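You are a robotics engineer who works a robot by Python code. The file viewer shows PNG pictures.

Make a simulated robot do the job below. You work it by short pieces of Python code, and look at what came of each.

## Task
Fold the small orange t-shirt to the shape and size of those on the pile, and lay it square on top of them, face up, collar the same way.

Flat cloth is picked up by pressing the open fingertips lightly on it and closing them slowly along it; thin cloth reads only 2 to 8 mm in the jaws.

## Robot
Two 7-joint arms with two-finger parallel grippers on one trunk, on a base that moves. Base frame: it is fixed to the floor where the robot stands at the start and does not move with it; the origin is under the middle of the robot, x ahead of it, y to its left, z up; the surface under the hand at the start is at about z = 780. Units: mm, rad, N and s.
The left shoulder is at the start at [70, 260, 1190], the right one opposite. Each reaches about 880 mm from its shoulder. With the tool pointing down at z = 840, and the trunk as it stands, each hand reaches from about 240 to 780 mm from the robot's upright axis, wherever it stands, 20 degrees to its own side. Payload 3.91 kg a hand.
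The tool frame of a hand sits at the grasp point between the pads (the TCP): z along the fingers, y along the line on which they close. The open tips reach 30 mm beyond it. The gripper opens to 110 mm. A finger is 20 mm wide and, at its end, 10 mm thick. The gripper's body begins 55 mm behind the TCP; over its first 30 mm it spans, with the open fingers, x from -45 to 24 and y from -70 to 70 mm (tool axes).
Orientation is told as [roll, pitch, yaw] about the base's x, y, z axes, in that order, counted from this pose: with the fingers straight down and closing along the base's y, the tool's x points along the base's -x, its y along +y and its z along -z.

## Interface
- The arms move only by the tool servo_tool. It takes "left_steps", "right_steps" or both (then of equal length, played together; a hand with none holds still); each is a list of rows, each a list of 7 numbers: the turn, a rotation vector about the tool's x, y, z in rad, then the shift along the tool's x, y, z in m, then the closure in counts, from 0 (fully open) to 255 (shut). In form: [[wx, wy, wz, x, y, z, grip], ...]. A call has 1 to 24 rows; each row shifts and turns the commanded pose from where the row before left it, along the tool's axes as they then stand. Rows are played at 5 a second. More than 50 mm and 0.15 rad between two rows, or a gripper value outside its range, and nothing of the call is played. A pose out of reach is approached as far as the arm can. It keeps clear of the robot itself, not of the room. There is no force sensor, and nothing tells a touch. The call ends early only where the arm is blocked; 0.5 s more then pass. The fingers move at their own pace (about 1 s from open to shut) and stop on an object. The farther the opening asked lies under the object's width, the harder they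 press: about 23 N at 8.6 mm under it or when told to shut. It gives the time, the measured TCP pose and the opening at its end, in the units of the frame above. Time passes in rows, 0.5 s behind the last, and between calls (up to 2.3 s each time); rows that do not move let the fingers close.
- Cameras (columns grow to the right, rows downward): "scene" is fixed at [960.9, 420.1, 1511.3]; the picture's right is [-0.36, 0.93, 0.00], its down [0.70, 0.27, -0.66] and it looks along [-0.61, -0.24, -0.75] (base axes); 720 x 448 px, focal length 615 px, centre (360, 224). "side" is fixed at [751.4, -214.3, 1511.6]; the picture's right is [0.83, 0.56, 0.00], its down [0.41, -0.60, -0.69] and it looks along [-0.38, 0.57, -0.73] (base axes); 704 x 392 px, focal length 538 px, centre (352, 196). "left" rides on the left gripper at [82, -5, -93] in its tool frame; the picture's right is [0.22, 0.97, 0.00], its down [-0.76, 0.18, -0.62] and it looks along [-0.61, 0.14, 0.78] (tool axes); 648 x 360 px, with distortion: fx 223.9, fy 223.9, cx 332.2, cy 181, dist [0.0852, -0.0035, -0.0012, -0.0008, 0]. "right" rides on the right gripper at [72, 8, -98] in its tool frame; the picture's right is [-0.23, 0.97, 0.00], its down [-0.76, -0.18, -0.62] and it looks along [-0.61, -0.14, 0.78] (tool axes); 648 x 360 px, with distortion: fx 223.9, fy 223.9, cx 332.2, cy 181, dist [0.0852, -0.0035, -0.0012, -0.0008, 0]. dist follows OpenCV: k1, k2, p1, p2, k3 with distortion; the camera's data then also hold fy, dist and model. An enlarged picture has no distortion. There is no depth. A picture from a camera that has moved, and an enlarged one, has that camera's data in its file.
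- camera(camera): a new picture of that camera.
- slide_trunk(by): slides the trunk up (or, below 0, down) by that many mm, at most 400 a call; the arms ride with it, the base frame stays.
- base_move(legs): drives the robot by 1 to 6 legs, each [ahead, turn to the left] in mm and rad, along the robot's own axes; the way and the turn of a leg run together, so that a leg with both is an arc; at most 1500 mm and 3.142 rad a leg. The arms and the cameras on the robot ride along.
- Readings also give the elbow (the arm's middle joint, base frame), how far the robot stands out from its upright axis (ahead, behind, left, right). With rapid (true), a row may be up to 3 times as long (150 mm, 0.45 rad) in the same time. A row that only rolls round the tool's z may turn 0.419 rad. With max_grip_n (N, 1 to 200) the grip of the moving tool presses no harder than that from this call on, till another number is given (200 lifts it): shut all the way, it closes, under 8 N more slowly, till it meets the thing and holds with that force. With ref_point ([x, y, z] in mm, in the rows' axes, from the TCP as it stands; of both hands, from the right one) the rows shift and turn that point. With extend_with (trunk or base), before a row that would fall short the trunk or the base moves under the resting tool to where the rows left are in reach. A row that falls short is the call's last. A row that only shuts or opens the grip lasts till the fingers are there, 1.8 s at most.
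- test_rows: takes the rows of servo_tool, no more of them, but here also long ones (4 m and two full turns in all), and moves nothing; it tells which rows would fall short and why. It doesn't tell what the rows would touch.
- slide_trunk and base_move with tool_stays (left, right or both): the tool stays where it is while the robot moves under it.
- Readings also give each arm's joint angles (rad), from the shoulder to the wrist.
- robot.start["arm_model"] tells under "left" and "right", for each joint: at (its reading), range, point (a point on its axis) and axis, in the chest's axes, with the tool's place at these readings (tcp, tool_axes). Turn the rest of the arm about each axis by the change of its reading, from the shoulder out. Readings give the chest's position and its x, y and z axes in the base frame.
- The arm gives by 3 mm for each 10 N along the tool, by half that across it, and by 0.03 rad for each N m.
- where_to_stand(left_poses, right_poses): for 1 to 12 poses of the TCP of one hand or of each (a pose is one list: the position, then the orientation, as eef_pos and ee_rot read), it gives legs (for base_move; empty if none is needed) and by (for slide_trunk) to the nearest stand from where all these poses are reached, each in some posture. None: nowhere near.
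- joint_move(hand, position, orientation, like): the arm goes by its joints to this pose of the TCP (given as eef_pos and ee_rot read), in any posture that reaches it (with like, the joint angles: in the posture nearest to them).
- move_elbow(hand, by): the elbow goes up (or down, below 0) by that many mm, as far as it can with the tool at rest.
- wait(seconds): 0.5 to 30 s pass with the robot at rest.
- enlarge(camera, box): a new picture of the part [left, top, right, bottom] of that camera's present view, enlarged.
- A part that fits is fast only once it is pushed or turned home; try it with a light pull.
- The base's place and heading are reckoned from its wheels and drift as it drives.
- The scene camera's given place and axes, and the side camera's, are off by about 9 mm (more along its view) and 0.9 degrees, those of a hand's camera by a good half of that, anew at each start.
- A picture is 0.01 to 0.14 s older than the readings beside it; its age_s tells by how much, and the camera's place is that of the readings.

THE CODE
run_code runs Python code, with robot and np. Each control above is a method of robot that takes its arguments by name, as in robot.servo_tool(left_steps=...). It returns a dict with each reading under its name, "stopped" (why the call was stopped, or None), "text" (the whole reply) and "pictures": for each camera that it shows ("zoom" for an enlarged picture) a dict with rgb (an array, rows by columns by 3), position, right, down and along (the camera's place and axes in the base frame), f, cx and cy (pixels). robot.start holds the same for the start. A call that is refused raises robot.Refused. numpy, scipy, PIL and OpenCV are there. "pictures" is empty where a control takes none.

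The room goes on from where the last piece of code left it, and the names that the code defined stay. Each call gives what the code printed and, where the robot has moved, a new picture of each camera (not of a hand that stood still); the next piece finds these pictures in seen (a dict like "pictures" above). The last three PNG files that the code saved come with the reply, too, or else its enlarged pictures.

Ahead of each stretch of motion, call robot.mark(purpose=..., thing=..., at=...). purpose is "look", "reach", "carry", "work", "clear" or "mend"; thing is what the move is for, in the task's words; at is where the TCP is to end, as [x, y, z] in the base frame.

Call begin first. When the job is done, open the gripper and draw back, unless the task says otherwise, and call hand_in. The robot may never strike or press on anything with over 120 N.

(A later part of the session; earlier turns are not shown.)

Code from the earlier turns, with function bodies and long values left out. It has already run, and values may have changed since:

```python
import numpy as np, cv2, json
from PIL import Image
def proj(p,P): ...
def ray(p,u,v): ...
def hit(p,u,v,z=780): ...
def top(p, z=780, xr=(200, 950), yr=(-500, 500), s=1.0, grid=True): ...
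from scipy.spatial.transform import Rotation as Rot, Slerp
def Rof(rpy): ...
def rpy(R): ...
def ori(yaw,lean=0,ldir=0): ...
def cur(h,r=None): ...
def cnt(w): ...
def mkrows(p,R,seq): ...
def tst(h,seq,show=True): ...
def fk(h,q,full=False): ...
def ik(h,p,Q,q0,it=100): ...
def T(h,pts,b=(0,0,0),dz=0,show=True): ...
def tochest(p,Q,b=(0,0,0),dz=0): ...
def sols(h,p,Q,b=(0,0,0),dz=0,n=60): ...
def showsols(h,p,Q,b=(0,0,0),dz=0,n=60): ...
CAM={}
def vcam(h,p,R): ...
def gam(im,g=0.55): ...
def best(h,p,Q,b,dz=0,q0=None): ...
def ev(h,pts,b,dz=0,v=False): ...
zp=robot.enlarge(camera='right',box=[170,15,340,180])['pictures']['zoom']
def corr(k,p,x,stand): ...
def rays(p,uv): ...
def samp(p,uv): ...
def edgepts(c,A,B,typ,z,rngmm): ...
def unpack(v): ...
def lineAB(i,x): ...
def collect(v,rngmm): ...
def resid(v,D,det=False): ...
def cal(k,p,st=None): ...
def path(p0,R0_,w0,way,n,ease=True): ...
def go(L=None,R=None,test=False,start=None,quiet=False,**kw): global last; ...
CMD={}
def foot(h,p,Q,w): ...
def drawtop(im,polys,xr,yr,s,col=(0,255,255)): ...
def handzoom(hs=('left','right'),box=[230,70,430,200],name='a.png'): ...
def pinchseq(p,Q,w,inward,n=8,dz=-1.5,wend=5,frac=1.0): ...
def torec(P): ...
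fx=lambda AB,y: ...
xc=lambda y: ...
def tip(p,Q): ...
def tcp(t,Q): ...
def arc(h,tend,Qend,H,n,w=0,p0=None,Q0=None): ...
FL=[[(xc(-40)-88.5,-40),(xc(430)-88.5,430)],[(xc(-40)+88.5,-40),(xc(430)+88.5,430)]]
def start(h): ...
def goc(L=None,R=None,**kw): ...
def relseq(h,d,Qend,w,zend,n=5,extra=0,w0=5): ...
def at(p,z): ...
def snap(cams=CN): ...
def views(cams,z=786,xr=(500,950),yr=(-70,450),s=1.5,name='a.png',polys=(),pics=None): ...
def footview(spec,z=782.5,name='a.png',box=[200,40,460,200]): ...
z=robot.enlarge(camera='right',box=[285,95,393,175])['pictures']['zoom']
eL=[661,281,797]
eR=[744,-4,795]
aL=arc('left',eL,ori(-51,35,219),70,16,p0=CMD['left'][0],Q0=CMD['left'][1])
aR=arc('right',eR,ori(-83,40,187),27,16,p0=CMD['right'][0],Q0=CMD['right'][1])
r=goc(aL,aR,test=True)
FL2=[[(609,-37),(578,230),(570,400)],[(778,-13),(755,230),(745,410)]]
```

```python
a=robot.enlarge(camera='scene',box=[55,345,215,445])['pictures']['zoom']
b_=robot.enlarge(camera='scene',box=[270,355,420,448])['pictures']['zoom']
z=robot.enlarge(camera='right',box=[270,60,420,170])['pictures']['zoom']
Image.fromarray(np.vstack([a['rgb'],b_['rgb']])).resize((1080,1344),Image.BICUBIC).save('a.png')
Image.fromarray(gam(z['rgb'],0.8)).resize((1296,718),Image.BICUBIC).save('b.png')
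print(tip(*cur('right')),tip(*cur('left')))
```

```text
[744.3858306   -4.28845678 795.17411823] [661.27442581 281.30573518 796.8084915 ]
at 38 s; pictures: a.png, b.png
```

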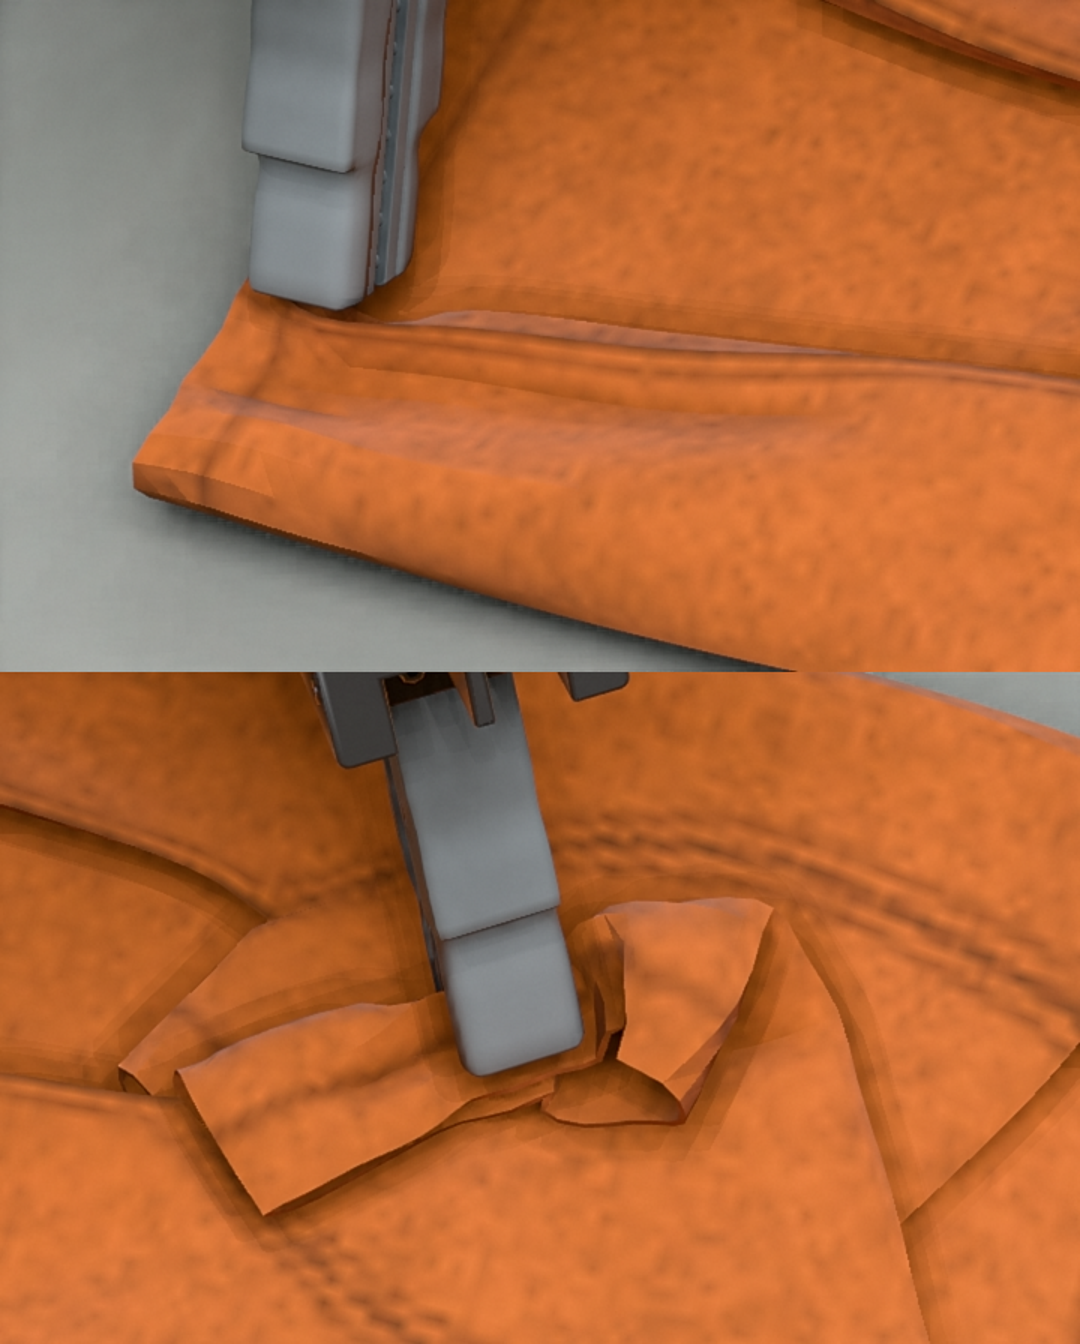

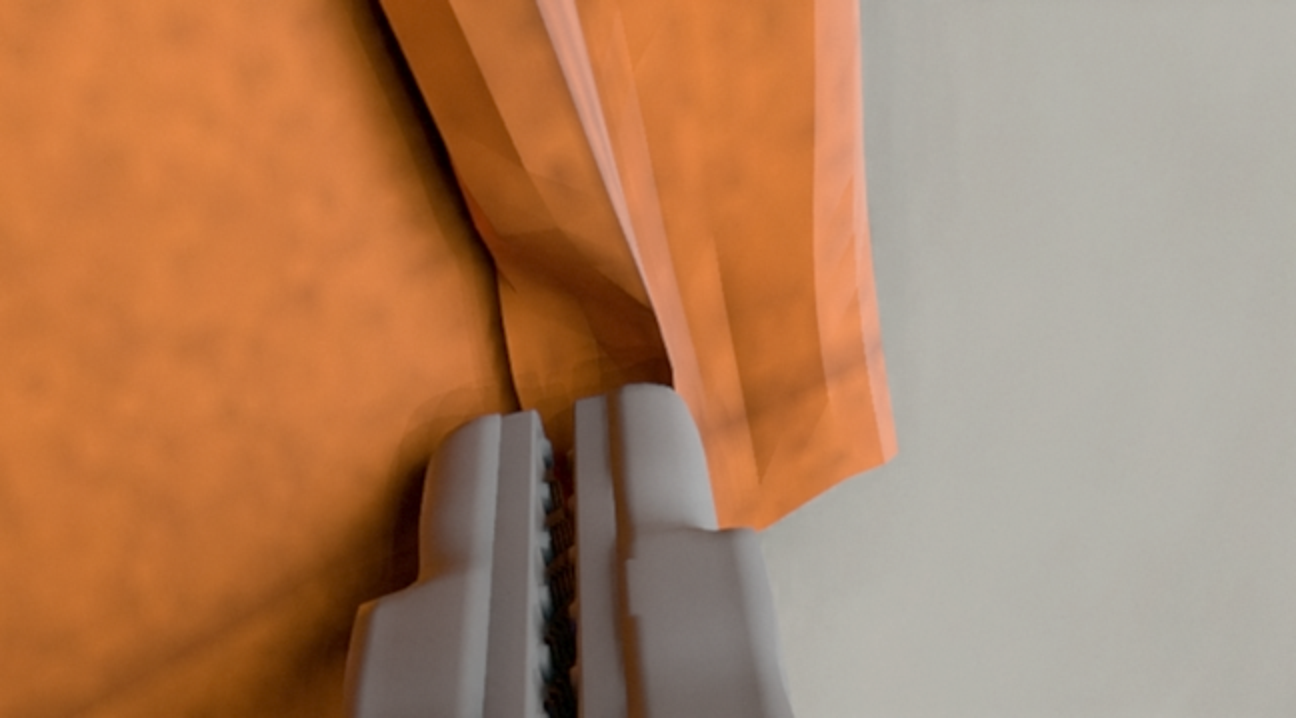

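```python
def tipway(h,way,n,w0,ease=False):
    """way in fingertip coordinates"""
    p0,Q0=CMD[h];s=path(tip(p0,Q0),Q0,w0,way,n,ease)
    return [(tcp(t,Q),Q,w) for t,Q,w in s]
dR=np.array([-0.993,-0.12,0]);dL=np.array([-0.777,-0.629,0])
tR=tip(*CMD['right']);tL=tip(*CMD['left']);QRe=CMD['right'][1];QLe=CMD['left'][1]
tR1=tR+dR*18
n=20
sR=tipway('right',[(3/n,at(tR1,796),QRe,0),(4/n,at(tR1+dR*1,797),ori(-83,33,187),9),(9/n,at(tR1+dR*13,795),ori(-83),30),(10/n,at(tR1+dR*18,794),ori(-83,3,7),30),(17/n,at(tR1+dR*62,793.5),ori(-83,6,7),30),(1,at(tR1+dR*80,825),ori(-83),30)],n,0)
sL=tipway('left',[(3/n,tL,QLe,0),(4/n,at(tL+dL*1,798),ori(-51,28,219),10),(9/n,at(tL+dL*13,797),ori(-51,3,39),36),(10/n,at(tL+dL*16,796),ori(-51,7,39),36),(17/n,at(tL+dL*74,795.5),ori(-51,8,39),36),(1,at(tL+dL*86,828),ori(-55),36)],n,0)
r=goc(sL,sR,test=True)
```

```text
left rows 20 max step 15.4 0.122
right rows 20 max step 15.9 0.122
every row is in reach
at 38 s; pictures: scene, side
```

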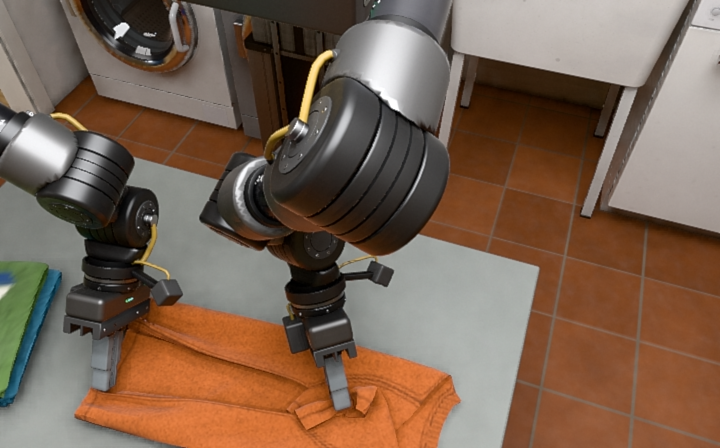

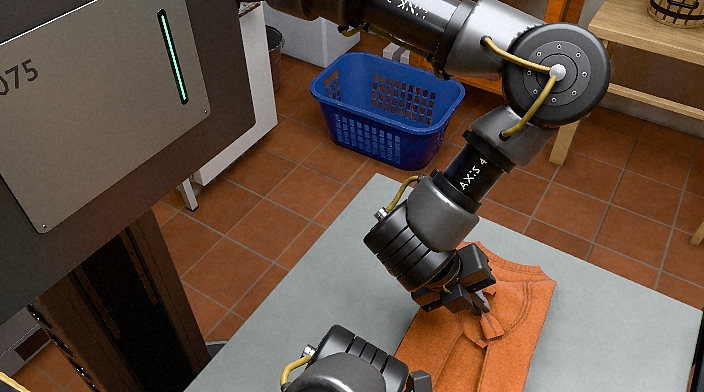

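```python
n=9
sR=tipway('right',[(3/n,at(tR1,796),QRe,0),(4/n,at(tR1+dR*1,797),ori(-83,33,187),9),(1,at(tR1+dR*8,797),ori(-83),26)],n,0)
sL=tipway('left',[(3/n,tL,QLe,0),(4/n,at(tL+dL*1,798),ori(-51,28,219),10),(1,at(tL+dL*10,799),ori(-51,3,39),36)],n,0)
robot.mark(purpose='work',thing='lay down the far side of the orange t-shirt',at=sL[-1][0].round().tolist())
goc(sL,sR)
views(['scene','side','left','right'],xr=(540,850),polys=FL2,s=1.7,name='a.png')
a=robot.enlarge(camera='scene',box=[55,330,215,430])['pictures']['zoom']
b_=robot.enlarge(camera='side',box=[420,265,560,365])['pictures']['zoom']
Image.fromarray(np.vstack([a['rgb'][:,:704],b_['rgb']])).resize((1056,1260),Image.BICUBIC).save('b.png')
handzoom(name='c.png',box=[200,40,460,220])
```

```text
t 40.3 stopped None
left at [655.  276.4 828.2] err [ 0.5  0.7 -0.8] [-0.005  0.01  -0.002] w 35.5 q [1.464, 0.654, -2.101, 1.847, -0.998, -0.175, 1.827] chest z 1269.6
right at [718.6  -7.2 826.9] err [ 0.4 -0.1 -0.1] [-0.002  0.002  0.004] w 25.8 q [1.414, -0.065, -2.012, 1.283, -1.117, -0.033, -1.895] chest z 1269.6
at 40 s; pictures: scene, right, left, side, a.png, b.png, c.png
```

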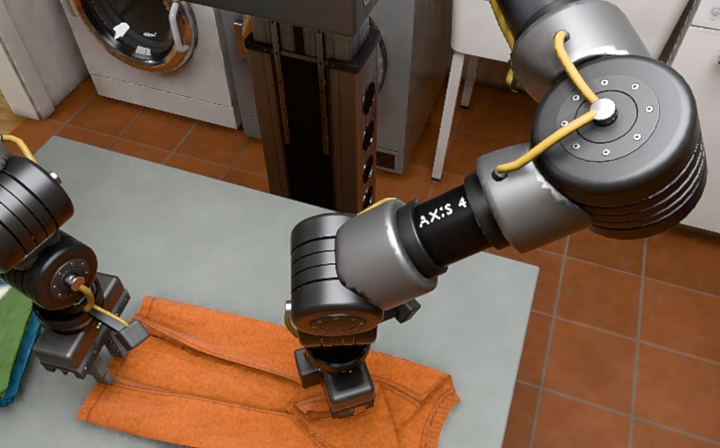

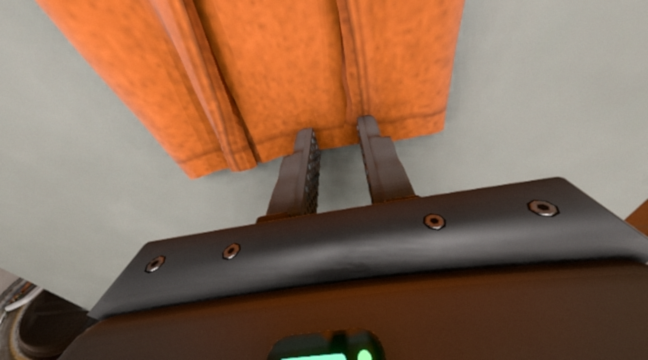

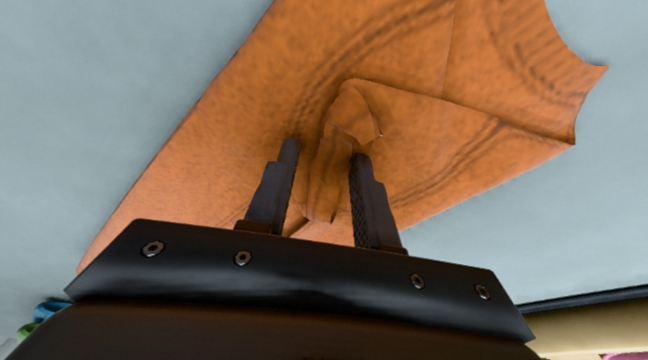

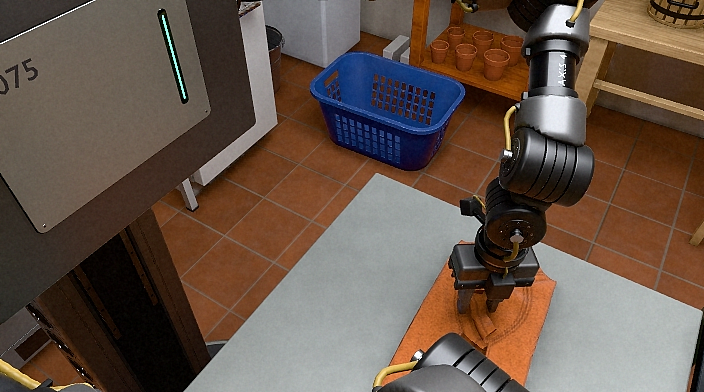

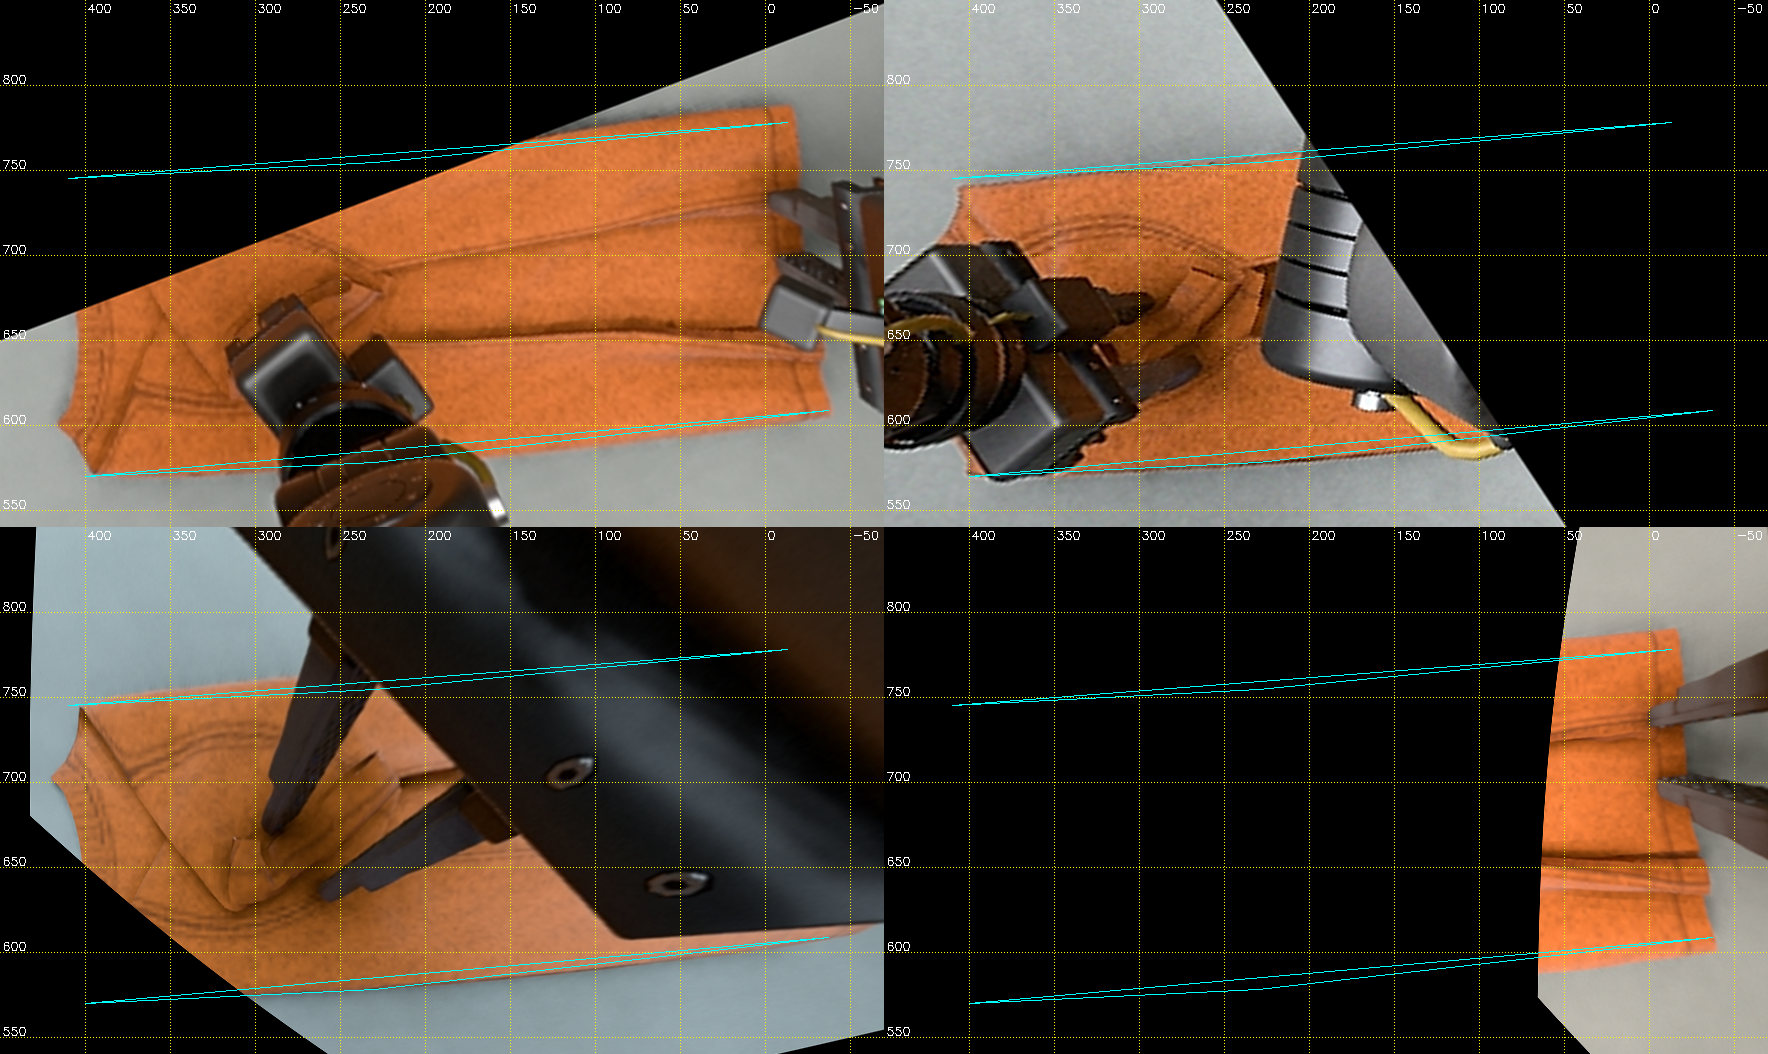

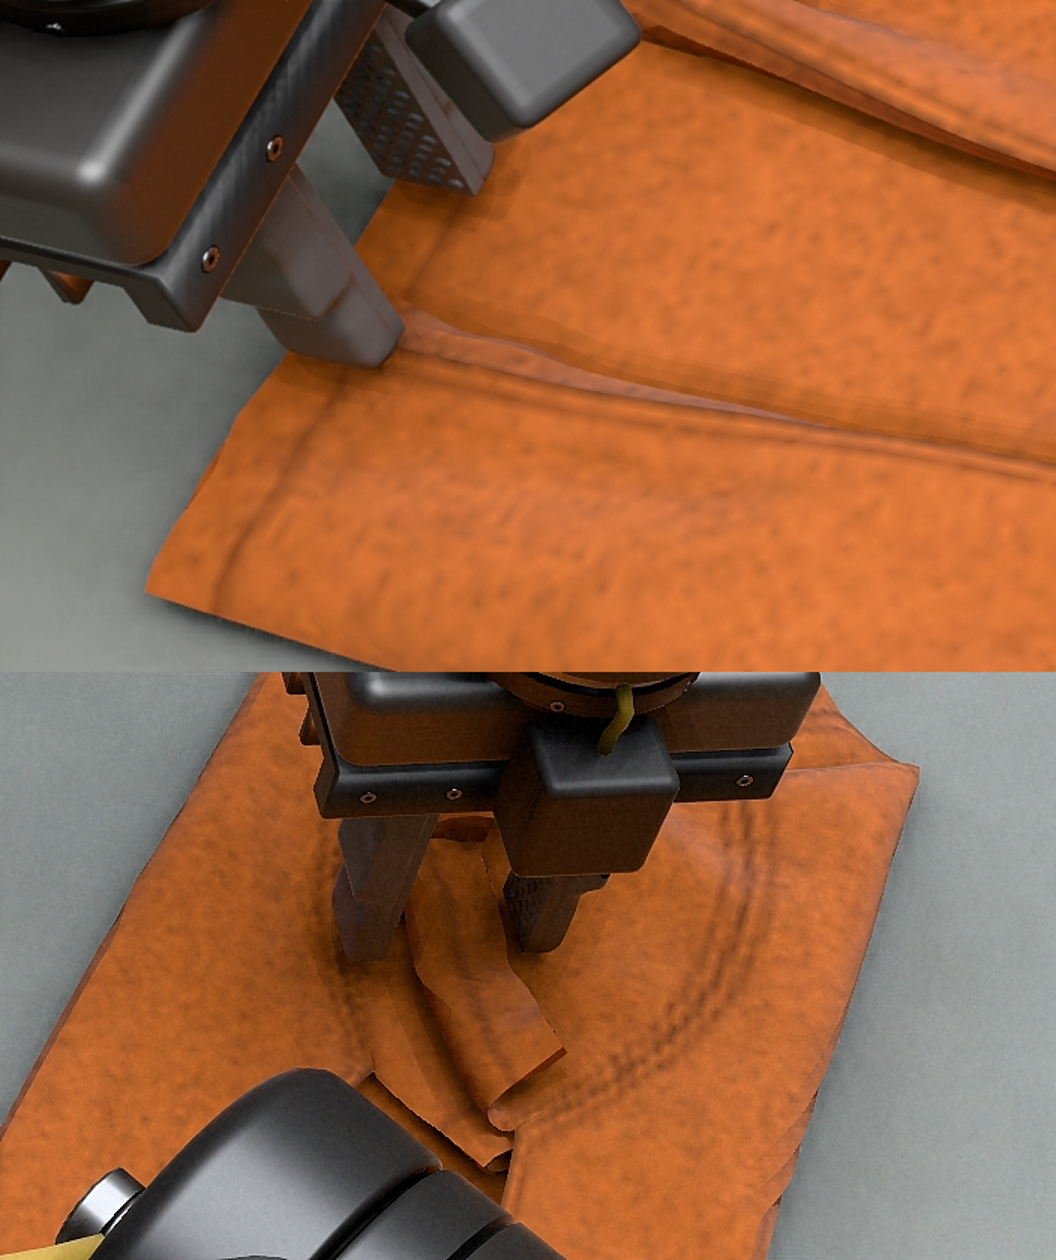

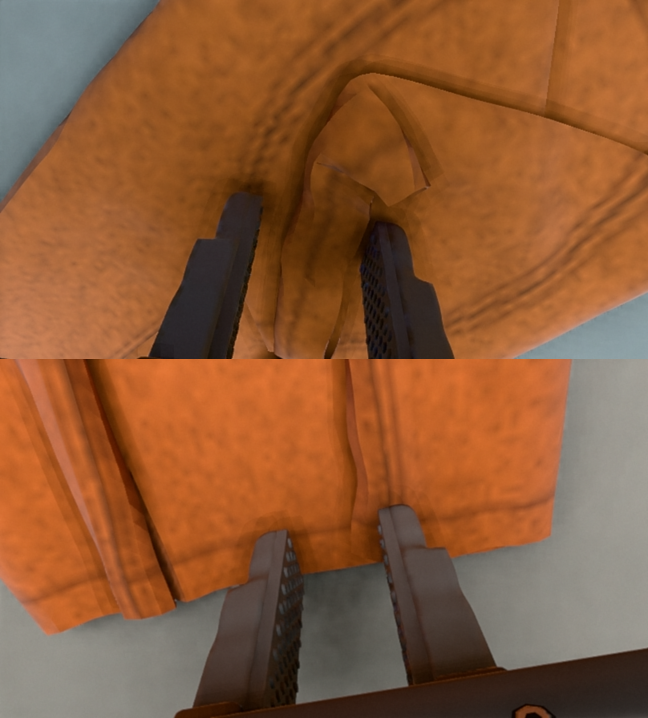

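```python
def ori2(yaw,lx=0,ly=0):
    """lean the top by lx deg toward +x first (about y), then ly toward +y (about x), in a frame turned by yaw+180"""
    a=np.radians(yaw+180);Rz=Rot.from_euler('z',a).as_matrix()
    return Rz@Rot.from_euler('x',-np.radians(ly)).as_matrix()@Rot.from_euler('y',np.radians(lx)).as_matrix()@ori(-180)
for hd in (0,8,14,20,26):
  for dz in (80,0):
    b=(213,3,hd)
    print(hd,dz,'L',ev('left',[([768,7,812],ori2(-173,5)),([768,22,812],ori2(-173,5)),([750,190,980],ori2(-176,5)),([733,368,830],ori2(-178,5)),([735,215,820],ori2(-176,5))],b,dz),
      'R',ev('right',[([619,-12,812],ori2(-173,-8)),([600,180,980],ori2(-176,-8))],b,dz),[ev('right',[([583,363,830],ori2(-178,-8,ly))],b,dz) for ly in (0,-15,-30)],ev('right',[([595,205,820],ori2(-176,-8))],b,dz))
```

```text
0 80 L [0.21, 0.26, 0.4, 0.44, 0.45] R [0.36, -1.0] [[-1.0], [-1.0], [-1.0]] [-1.0]
0 0 L [0.27, 0.3, 0.38, 0.37, 0.41] R [0.34, -1.0] [[-1.0], [-1.0], [-1.0]] [-1.0]
8 80 L [-1.0, -1.0, 0.4, 0.43, 0.44] R [0.4, 0.03] [[-1.0], [-1.0], [-1.0]] [-1.0]
8 0 L [0.0, 0.06, 0.39, 0.38, 0.41] R [0.4, 0.06] [[-1.0], [-1.0], [-1.0]] [-1.0]
14 80 L [-1.0, -1.0, 0.37, 0.41, 0.39] R [0.39, 0.14] [[-1.0], [-1.0], [0.06]] [0.07]
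14 0 L [-1.0, -1.0, 0.37, 0.38, 0.41] R [0.36, 0.15] [[-1.0], [-1.0], [0.05]] [0.08]
20 80 L [-1.0, -1.0, 0.21, 0.38, 0.21] R [0.37, 0.23] [[-1.0], [-1.0], [0.18]] [0.17]
20 0 L [-1.0, -1.0, 0.21, 0.36, 0.27] R [0.27, 0.24] [[-1.0], [-1.0], [0.17]] [0.16]
26 80 L [-1.0, -1.0, 0.0, 0.2, -1.0] R [0.35, 0.31] [[-1.0], [0.11], [0.3]] [0.26]
26 0 L [-1.0, -1.0, 0.01, 0.31, 0.08] R [0.18, 0.33] [[-1.0], [0.1], [0.28]] [0.25]
at 40 s; pictures: none, as the robot has not moved
```

```python
tL=tip(*CMD['left']);tR=tip(*CMD['right'])
hemL=np.array([767.5,7,0]);hemR=np.array([619.5,-12,0])
n=24
sL=tipway('left',[(1/n,at(tL+dL*2,795.5),ori(-51,5,39),36),(7/n,at(tL+dL*52,795),ori(-51,5,39),36),(9/n,at(tL+dL*60,825),ori(-64),36),(17/n,[700,105,860],ori(-124),36),(1,at(hemL,812),ori2(-173,5),36)],n,36)
sR=tipway('right',[(2/n,at(tR+[-4,0,0],815),ori(-86),30),(8/n,[665,-14,835],ori(-130,5,180),36),(15/n,at(hemR,812),ori2(-173,-10),36),(1,at(hemR,812),ori2(-173,-10),36)],n,26)
r=goc(sL,sR,test=True)
# how close may the two hands come?
for lean in (-5,-10,-15):
    r=go([(tcp([767.5,7,860],ori2(-173,5)),ori2(-173,5),36),(tcp(at(hemL,786),ori2(-173,5)),ori2(-173,5),36)],[(tcp(at(hemR,812),ori2(-173,lean)),ori2(-173,lean),36),(tcp(at(hemR,786),ori2(-173,lean)),ori2(-173,lean),36)],test=True,start=dict(CMD))
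```

```text
left rows 24 max step 25.9 0.131
right rows 24 max step 11.0 0.129
every row is in reach
left rows 2 max step 298.5 2.128
right rows 2 max step 102.5 1.573
every row is in reach
left rows 2 max step 298.5 2.128
right rows 2 max step 105.0 1.578
every row is in reach
left rows 2 max step 298.5 2.128
right rows 2 max step 107.5 1.588
every row is in reach
at 40 s; pictures: scene, side
```

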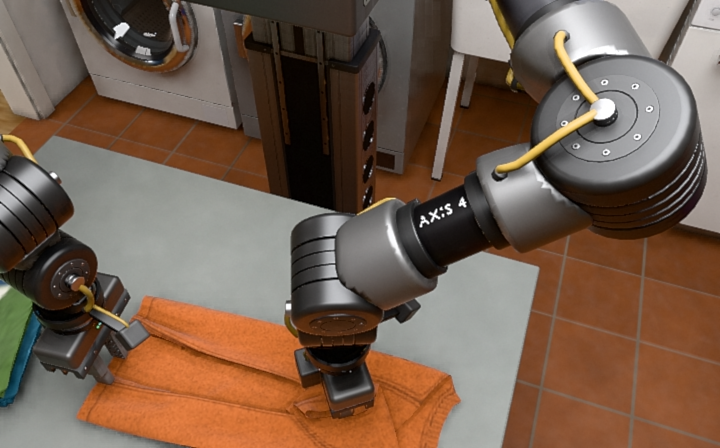

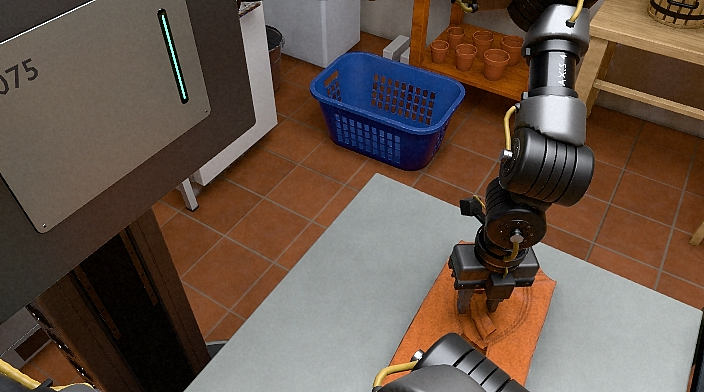

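```python
def box(lo,hi,st=8):
    g=np.meshgrid(*[np.linspace(a,b,max(2,int((b-a)/st)+1)) for a,b in zip(lo,hi)]);return np.stack([x.ravel() for x in g],1)
def handpts(h):
    c,M=CAM[h]
    cam=c+box([-19,-19,-30],[19,19,2])@M.T
    cyl=np.array([[55*np.cos(a),55*np.sin(a),z] for a in np.arange(0,6.28,0.2) for z in range(-240,-115,10)])
    return np.vstack([box([-24,-70,-115],[24,70,-55]),box([-45,-25,-110],[-24,25,-60]),box([-10,-35,-55],[10,35,30]),cam,box([24,-12,-135],[c[0],20,-110]),cyl])
HP={h:handpts(h) for h in('left','right')}
from scipy.spatial import cKDTree
def gap(sL,sR):
    return np.array([cKDTree(a[0]+HP['left']@a[1].T).query(b[0]+HP['right']@b[1].T)[0].min() for a,b in zip(sL,sR)]).round()
sL=tipway('left',[(1/n,at(tL+dL*2,795.5),ori(-51,5,39),36),(7/n,at(tL+dL*52,795),ori(-51,5,39),36),(9/n,at(tL+dL*58,825),ori(-64),36),(17/n,[730,135,855],ori(-124),36),(1,at(hemL,810),ori2(-173,5),36)],n,36)
sR=tipway('right',[(2/n,at(tR+[-4,0,0],815),ori(-86),30),(8/n,[665,-14,830],ori(-130,5,180),36),(15/n,at(hemR,810),ori2(-173,-10),36),(1,at(hemR,810),ori2(-173,-10),36)],n,26)
g=gap(sL,sR);print(g)
r=goc(sL,sR,test=True)
if g.min()>15 and 'every row' in r['text']:
    robot.mark(purpose='work',thing='smooth the far cuff of the orange t-shirt',at=sL[8][0].round().tolist())
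    goc(sL[:9],sR[:9])
    robot.mark(purpose='reach',thing='hem corners of the orange t-shirt',at=sL[-1][0].round().tolist())
    goc(sL[9:],sR[9:])
    views(['scene','side','left','right'],xr=(540,850),polys=FL2,s=1.7,name='b.png')
    footview((('left',(700,840),(-60,80)),('right',(550,690),(-80,60))),z=786)
```

```text
[131. 129. 129. 130. 133. 137. 142. 140. 131. 125. 116. 109. 100.  95.
  91.  90.  87.  74.  62.  52.  43.  36.  28.  26.]
left rows 24 max step 26.3 0.131
right rows 24 max step 10.8 0.129
every row is in reach
t 43.1 stopped None
left at [608.2 238.6 855.4] err [0.  0.4 0.4] [-0.003  0.006 -0.002] w 35.5 q [1.51, 0.578, -2.121, 2.096, -1.073, -0.319, 1.902] chest z 1269.5
right at [654.2 -14.6 858.7] err [ 0.  -0.5 -0. ] [ 0.001 -0.001  0.002] w 35.7 q [1.442, 0.005, -1.946, 1.7, -1.216, -0.276, -0.653] chest z 1269.5
t 46.6 stopped None
left at [769.7   7.2 840. ] err [-0.4 -0.1  0.1] [-0.006  0.008 -0.003] w 35.5 q [1.492, -0.182, -2.232, 0.981, -0.984, 0.368, -0.178] chest z 1269.5
right at [614.4 -13.5 839.2] err [ 0.1 -0.9 -0.3] [-0.001 -0.008  0.007] w 35.7 q [1.391, -0.033, -2.002, 1.831, -1.234, -0.459, 0.159] chest z 1269.5
at 47 s; pictures: scene, right, left, side, b.png, a.png
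```

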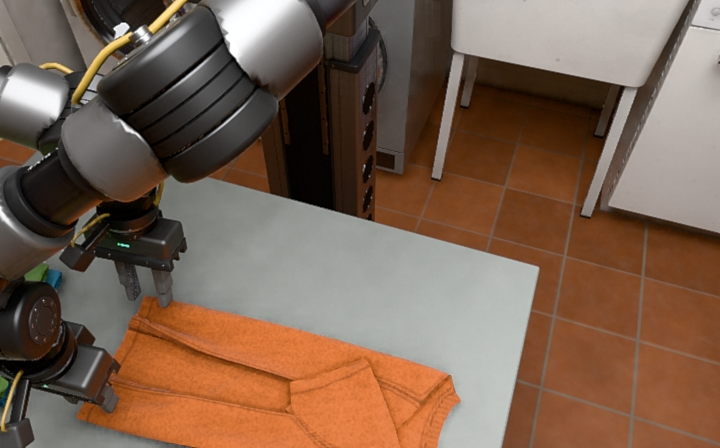

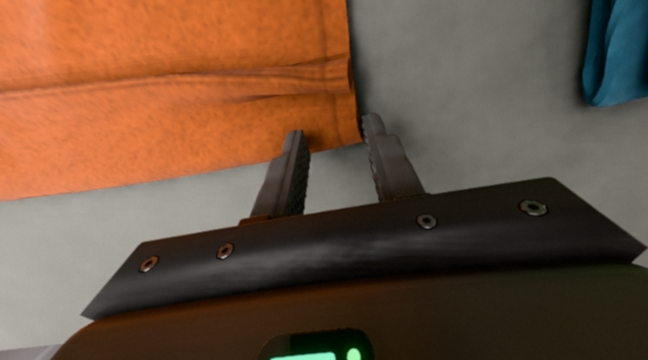

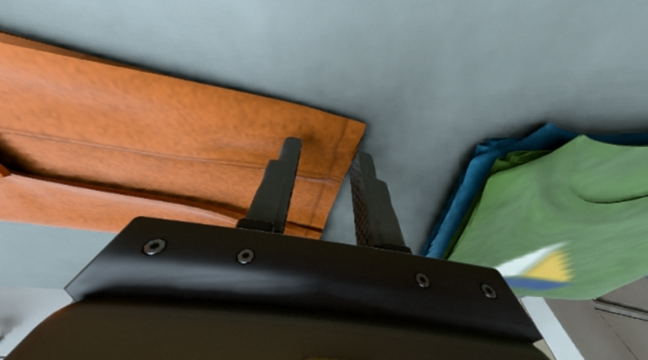

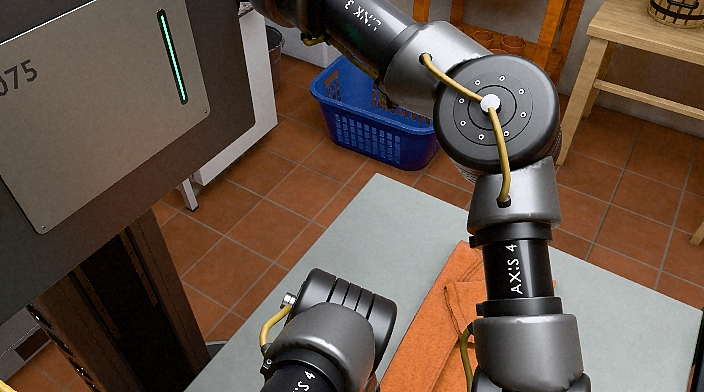

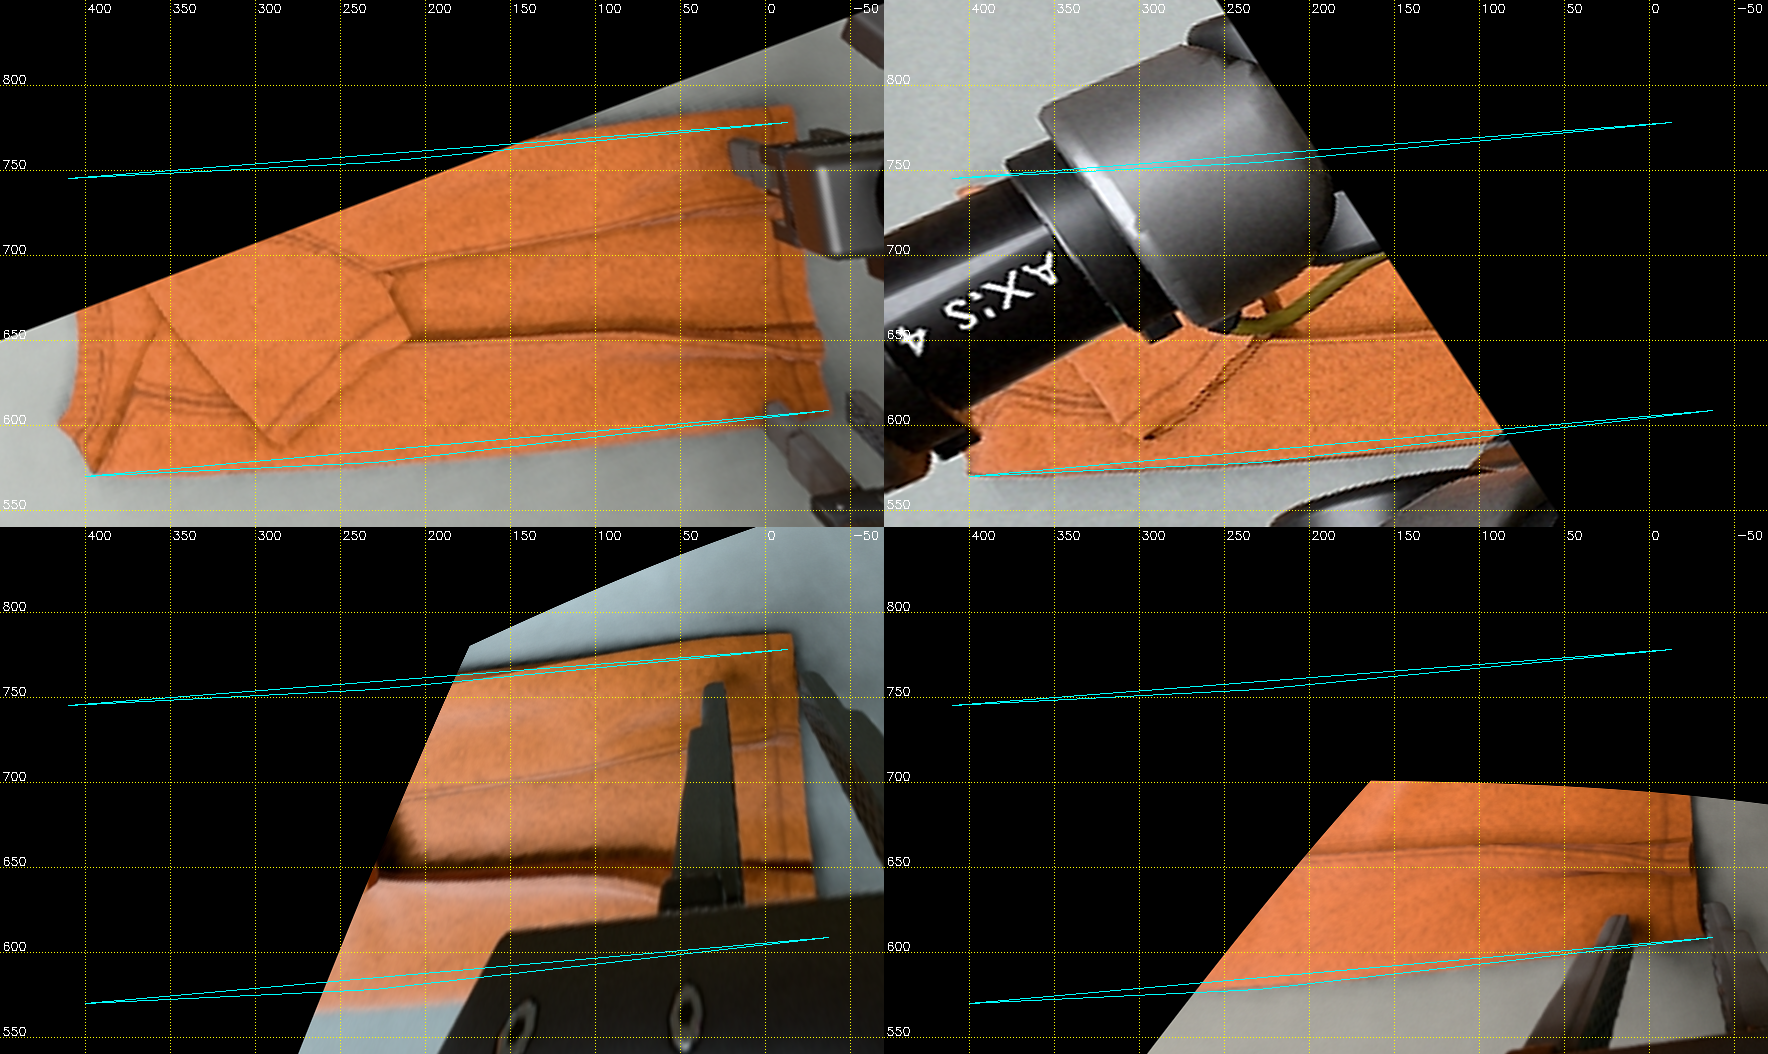

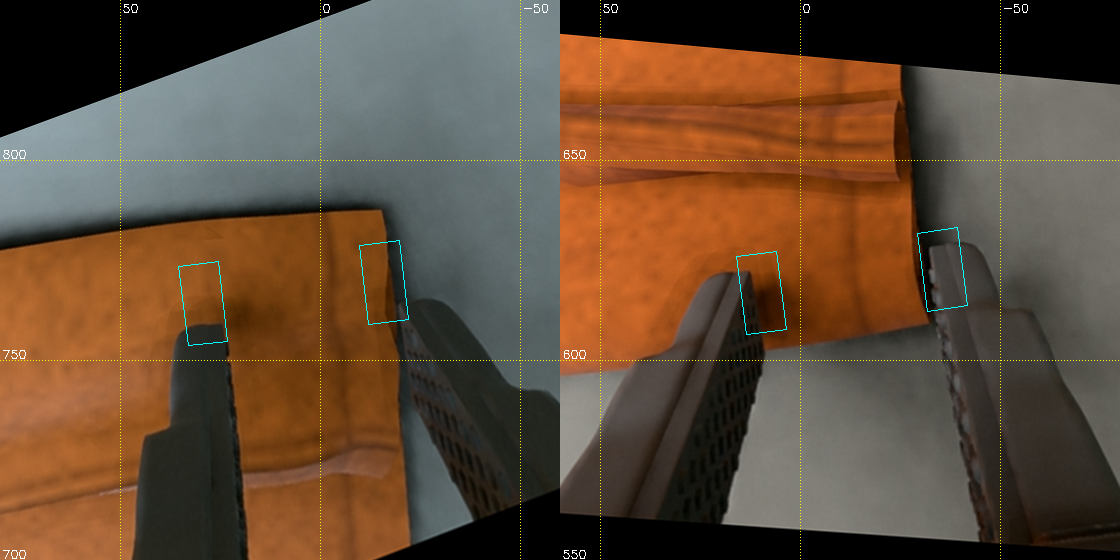

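```python
PILE=[('left',cal('left',robot.enlarge(camera='left',box=[410,100,648,300])['pictures']['zoom'])),('left',cal('left',robot.camera(camera='left')['pictures']['left'])),('right',cal('right',zp))]
nH=np.array([-0.122,0.993,0])
sL=tipway('left',[(1,[767.5,8.5,783],ori2(-173,5),36)],4,36,True)
sR=tipway('right',[(1,[621.5,-4.5,783.5],ori2(-173,-10),36)],4,36,True)
robot.mark(purpose='reach',thing='hem corners of the orange t-shirt',at=sL[-1][0].round().tolist())
goc(sL,sR);print(tip(*cur('left')),tip(*cur('right')))
footview((('left',(700,840),(-60,80)),('right',(550,690),(-80,60))),z=786)
```

```text
t 47.8 stopped None
left at [769.3   8.6 814.2] err [-0.8 -0.2  1.3] [-0.006  0.004 -0.001] w 35.7 q [1.414, -0.195, -2.208, 0.881, -1.009, 0.335, -0.253] chest z 1269.6
right at [616.4  -5.8 814.5] err [ 0.1 -0.7  1.5] [-0.001 -0.009  0.007] w 35.7 q [1.34, -0.049, -2.026, 1.745, -1.19, -0.482, 0.091] chest z 1269.6
[766.5819872    8.11953273 784.32724389] [621.82137258  -5.15397763 785.00099367]
at 48 s; pictures: scene, right, left, side, a.png
```

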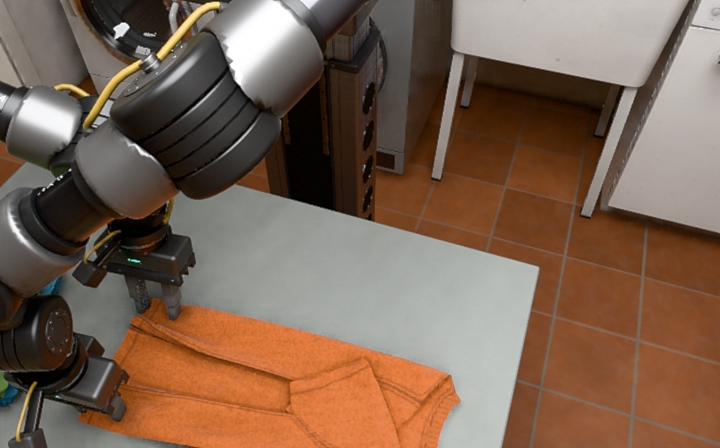

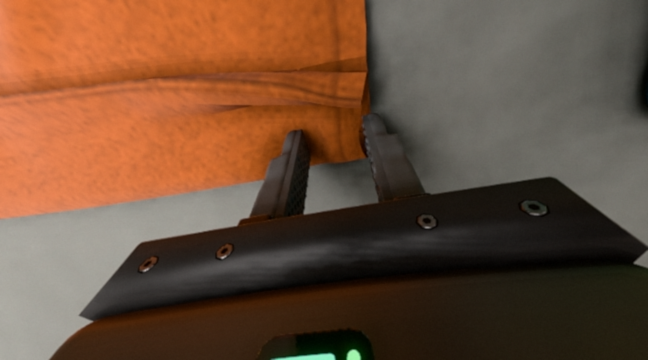

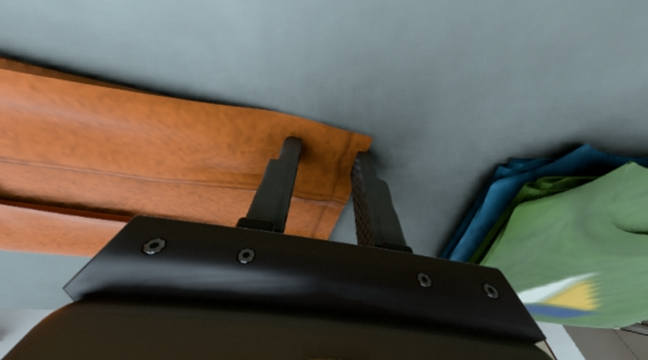

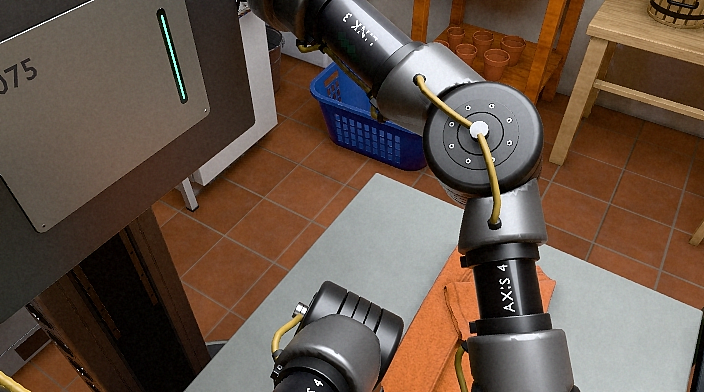

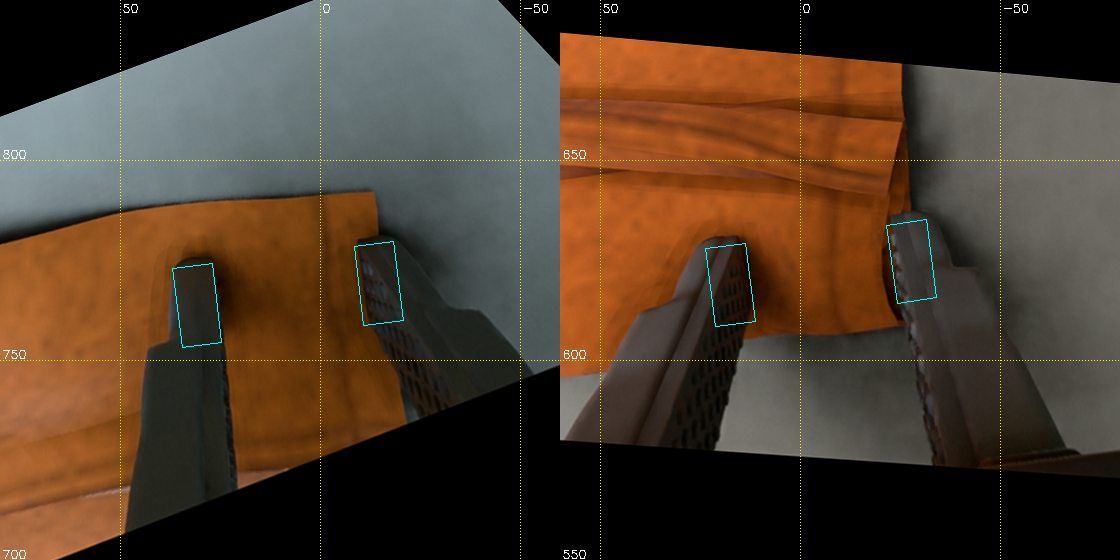

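```python
sL=pinchseq(*CMD['left'],36,nH,n=7,dz=-1,wend=8);sR=pinchseq(*CMD['right'],36,nH,n=7,dz=-1,wend=8)
robot.mark(purpose='work',thing='pinch the hem corners of the orange t-shirt',at=sL[-1][0].round().tolist())
goc(sL,sR);handzoom();print(tip(*cur('left')),tip(*cur('right')))
```

```text
t 54.3 stopped None
left at [767.5  21.3 814. ] err [-0.9 -1.4  2.1] [-0.005  0.003 -0.003] w 5.7 q [1.422, -0.152, -2.194, 0.944, -1.005, 0.302, -0.246] chest z 1269.4
right at [614.4   7.6 814.4] err [-0.2 -1.2  2.4] [-0.004 -0.011 -0.   ] w 7.6 q [1.335, -0.089, -2.019, 1.714, -1.206, -0.475, 0.112] chest z 1269.4
[764.810696    20.82850426 784.12450275] [619.89525437   8.12593948 784.91228108]
at 55 s; pictures: scene, right, left, side, a.png
```

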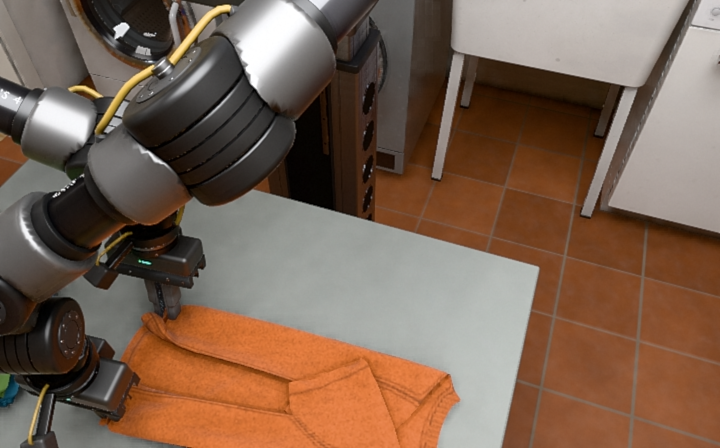

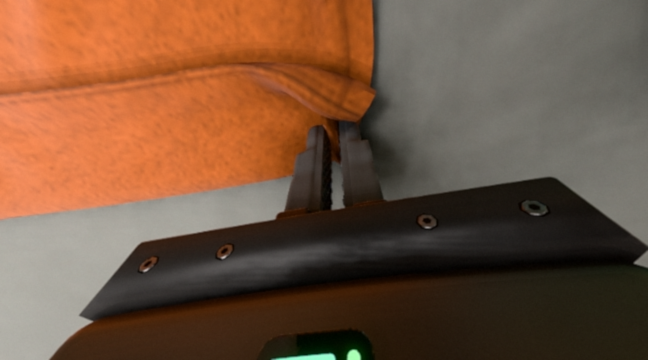

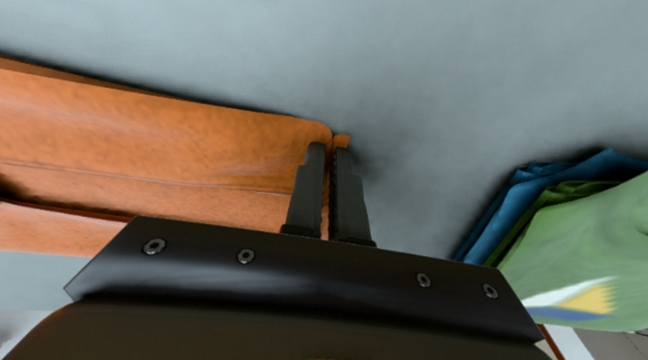

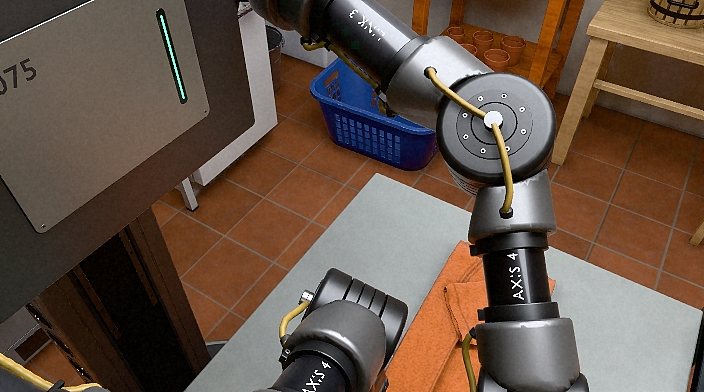

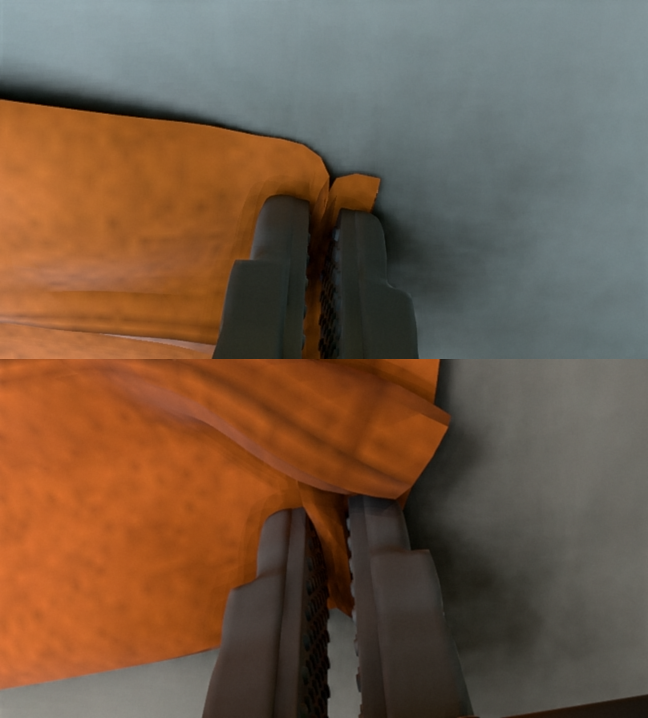

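```python
def P(t,Q):return (tcp(t,Q),Q)
KL=[([755,105,880],ori2(-174,4)),([742,206,962],ori2(-175,2,5)),([735,298,890],ori2(-176,3,12)),([729,376,800],ori2(-176,4,20))]
KR=[([610,94,880],ori2(-174,-11)),([597,194,962],ori2(-175,-12,-10)),([590,287,890],ori2(-176,-11,-18)),([584.5,365.5,800],ori2(-176,-10,-24))]
print(gap([P(*a) for a in KL],[P(*a) for a in KR]))
for hd in (0,20,23,26):
    print(hd,ev('left',[P(*a) for a in KL],(213,3,hd),80),ev('right',[P(*a) for a in KR],(213,3,hd),80))
T('left',[P(*a) for a in KL],(213,3,23));T('right',[P(*a) for a in KR],(213,3,23));
T('left',[P(*KL[0])],(213,3,0));T('right',[P(*KR[0])],(213,3,0));
```

```text
[23. 29. 50. 60.]
0 [0.43, 0.44, 0.49, 0.59] [0.11, 0.0, -1.0, -1.0]
20 [-1.0, 0.36, 0.48, 0.49] [0.33, 0.26, 0.2, 0.14]
23 [-1.0, 0.28, 0.47, 0.43] [0.36, 0.3, 0.24, 0.2]
26 [-1.0, 0.19, 0.38, 0.22] [0.37, 0.33, 0.28, 0.25]
left left hand would fall short: row 1 (row 1: joint 2 at its end (1 is at the shoulder); short by 46.0 mm and 0.122 rad; another posture of the arm reaches the last pose; with extend_with the robot looks for a place from which the rows are in reach)
right right hand would fall short: row 4 (row 4: the arm would meet the other arm; short by 44.0 mm and 0.035 rad; another posture of the arm reaches the last pose; with extend_with the robot looks for a place from which the rows are in reach)
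left every row is in reach
right every row is in reach
at 56 s; pictures: scene, side
```

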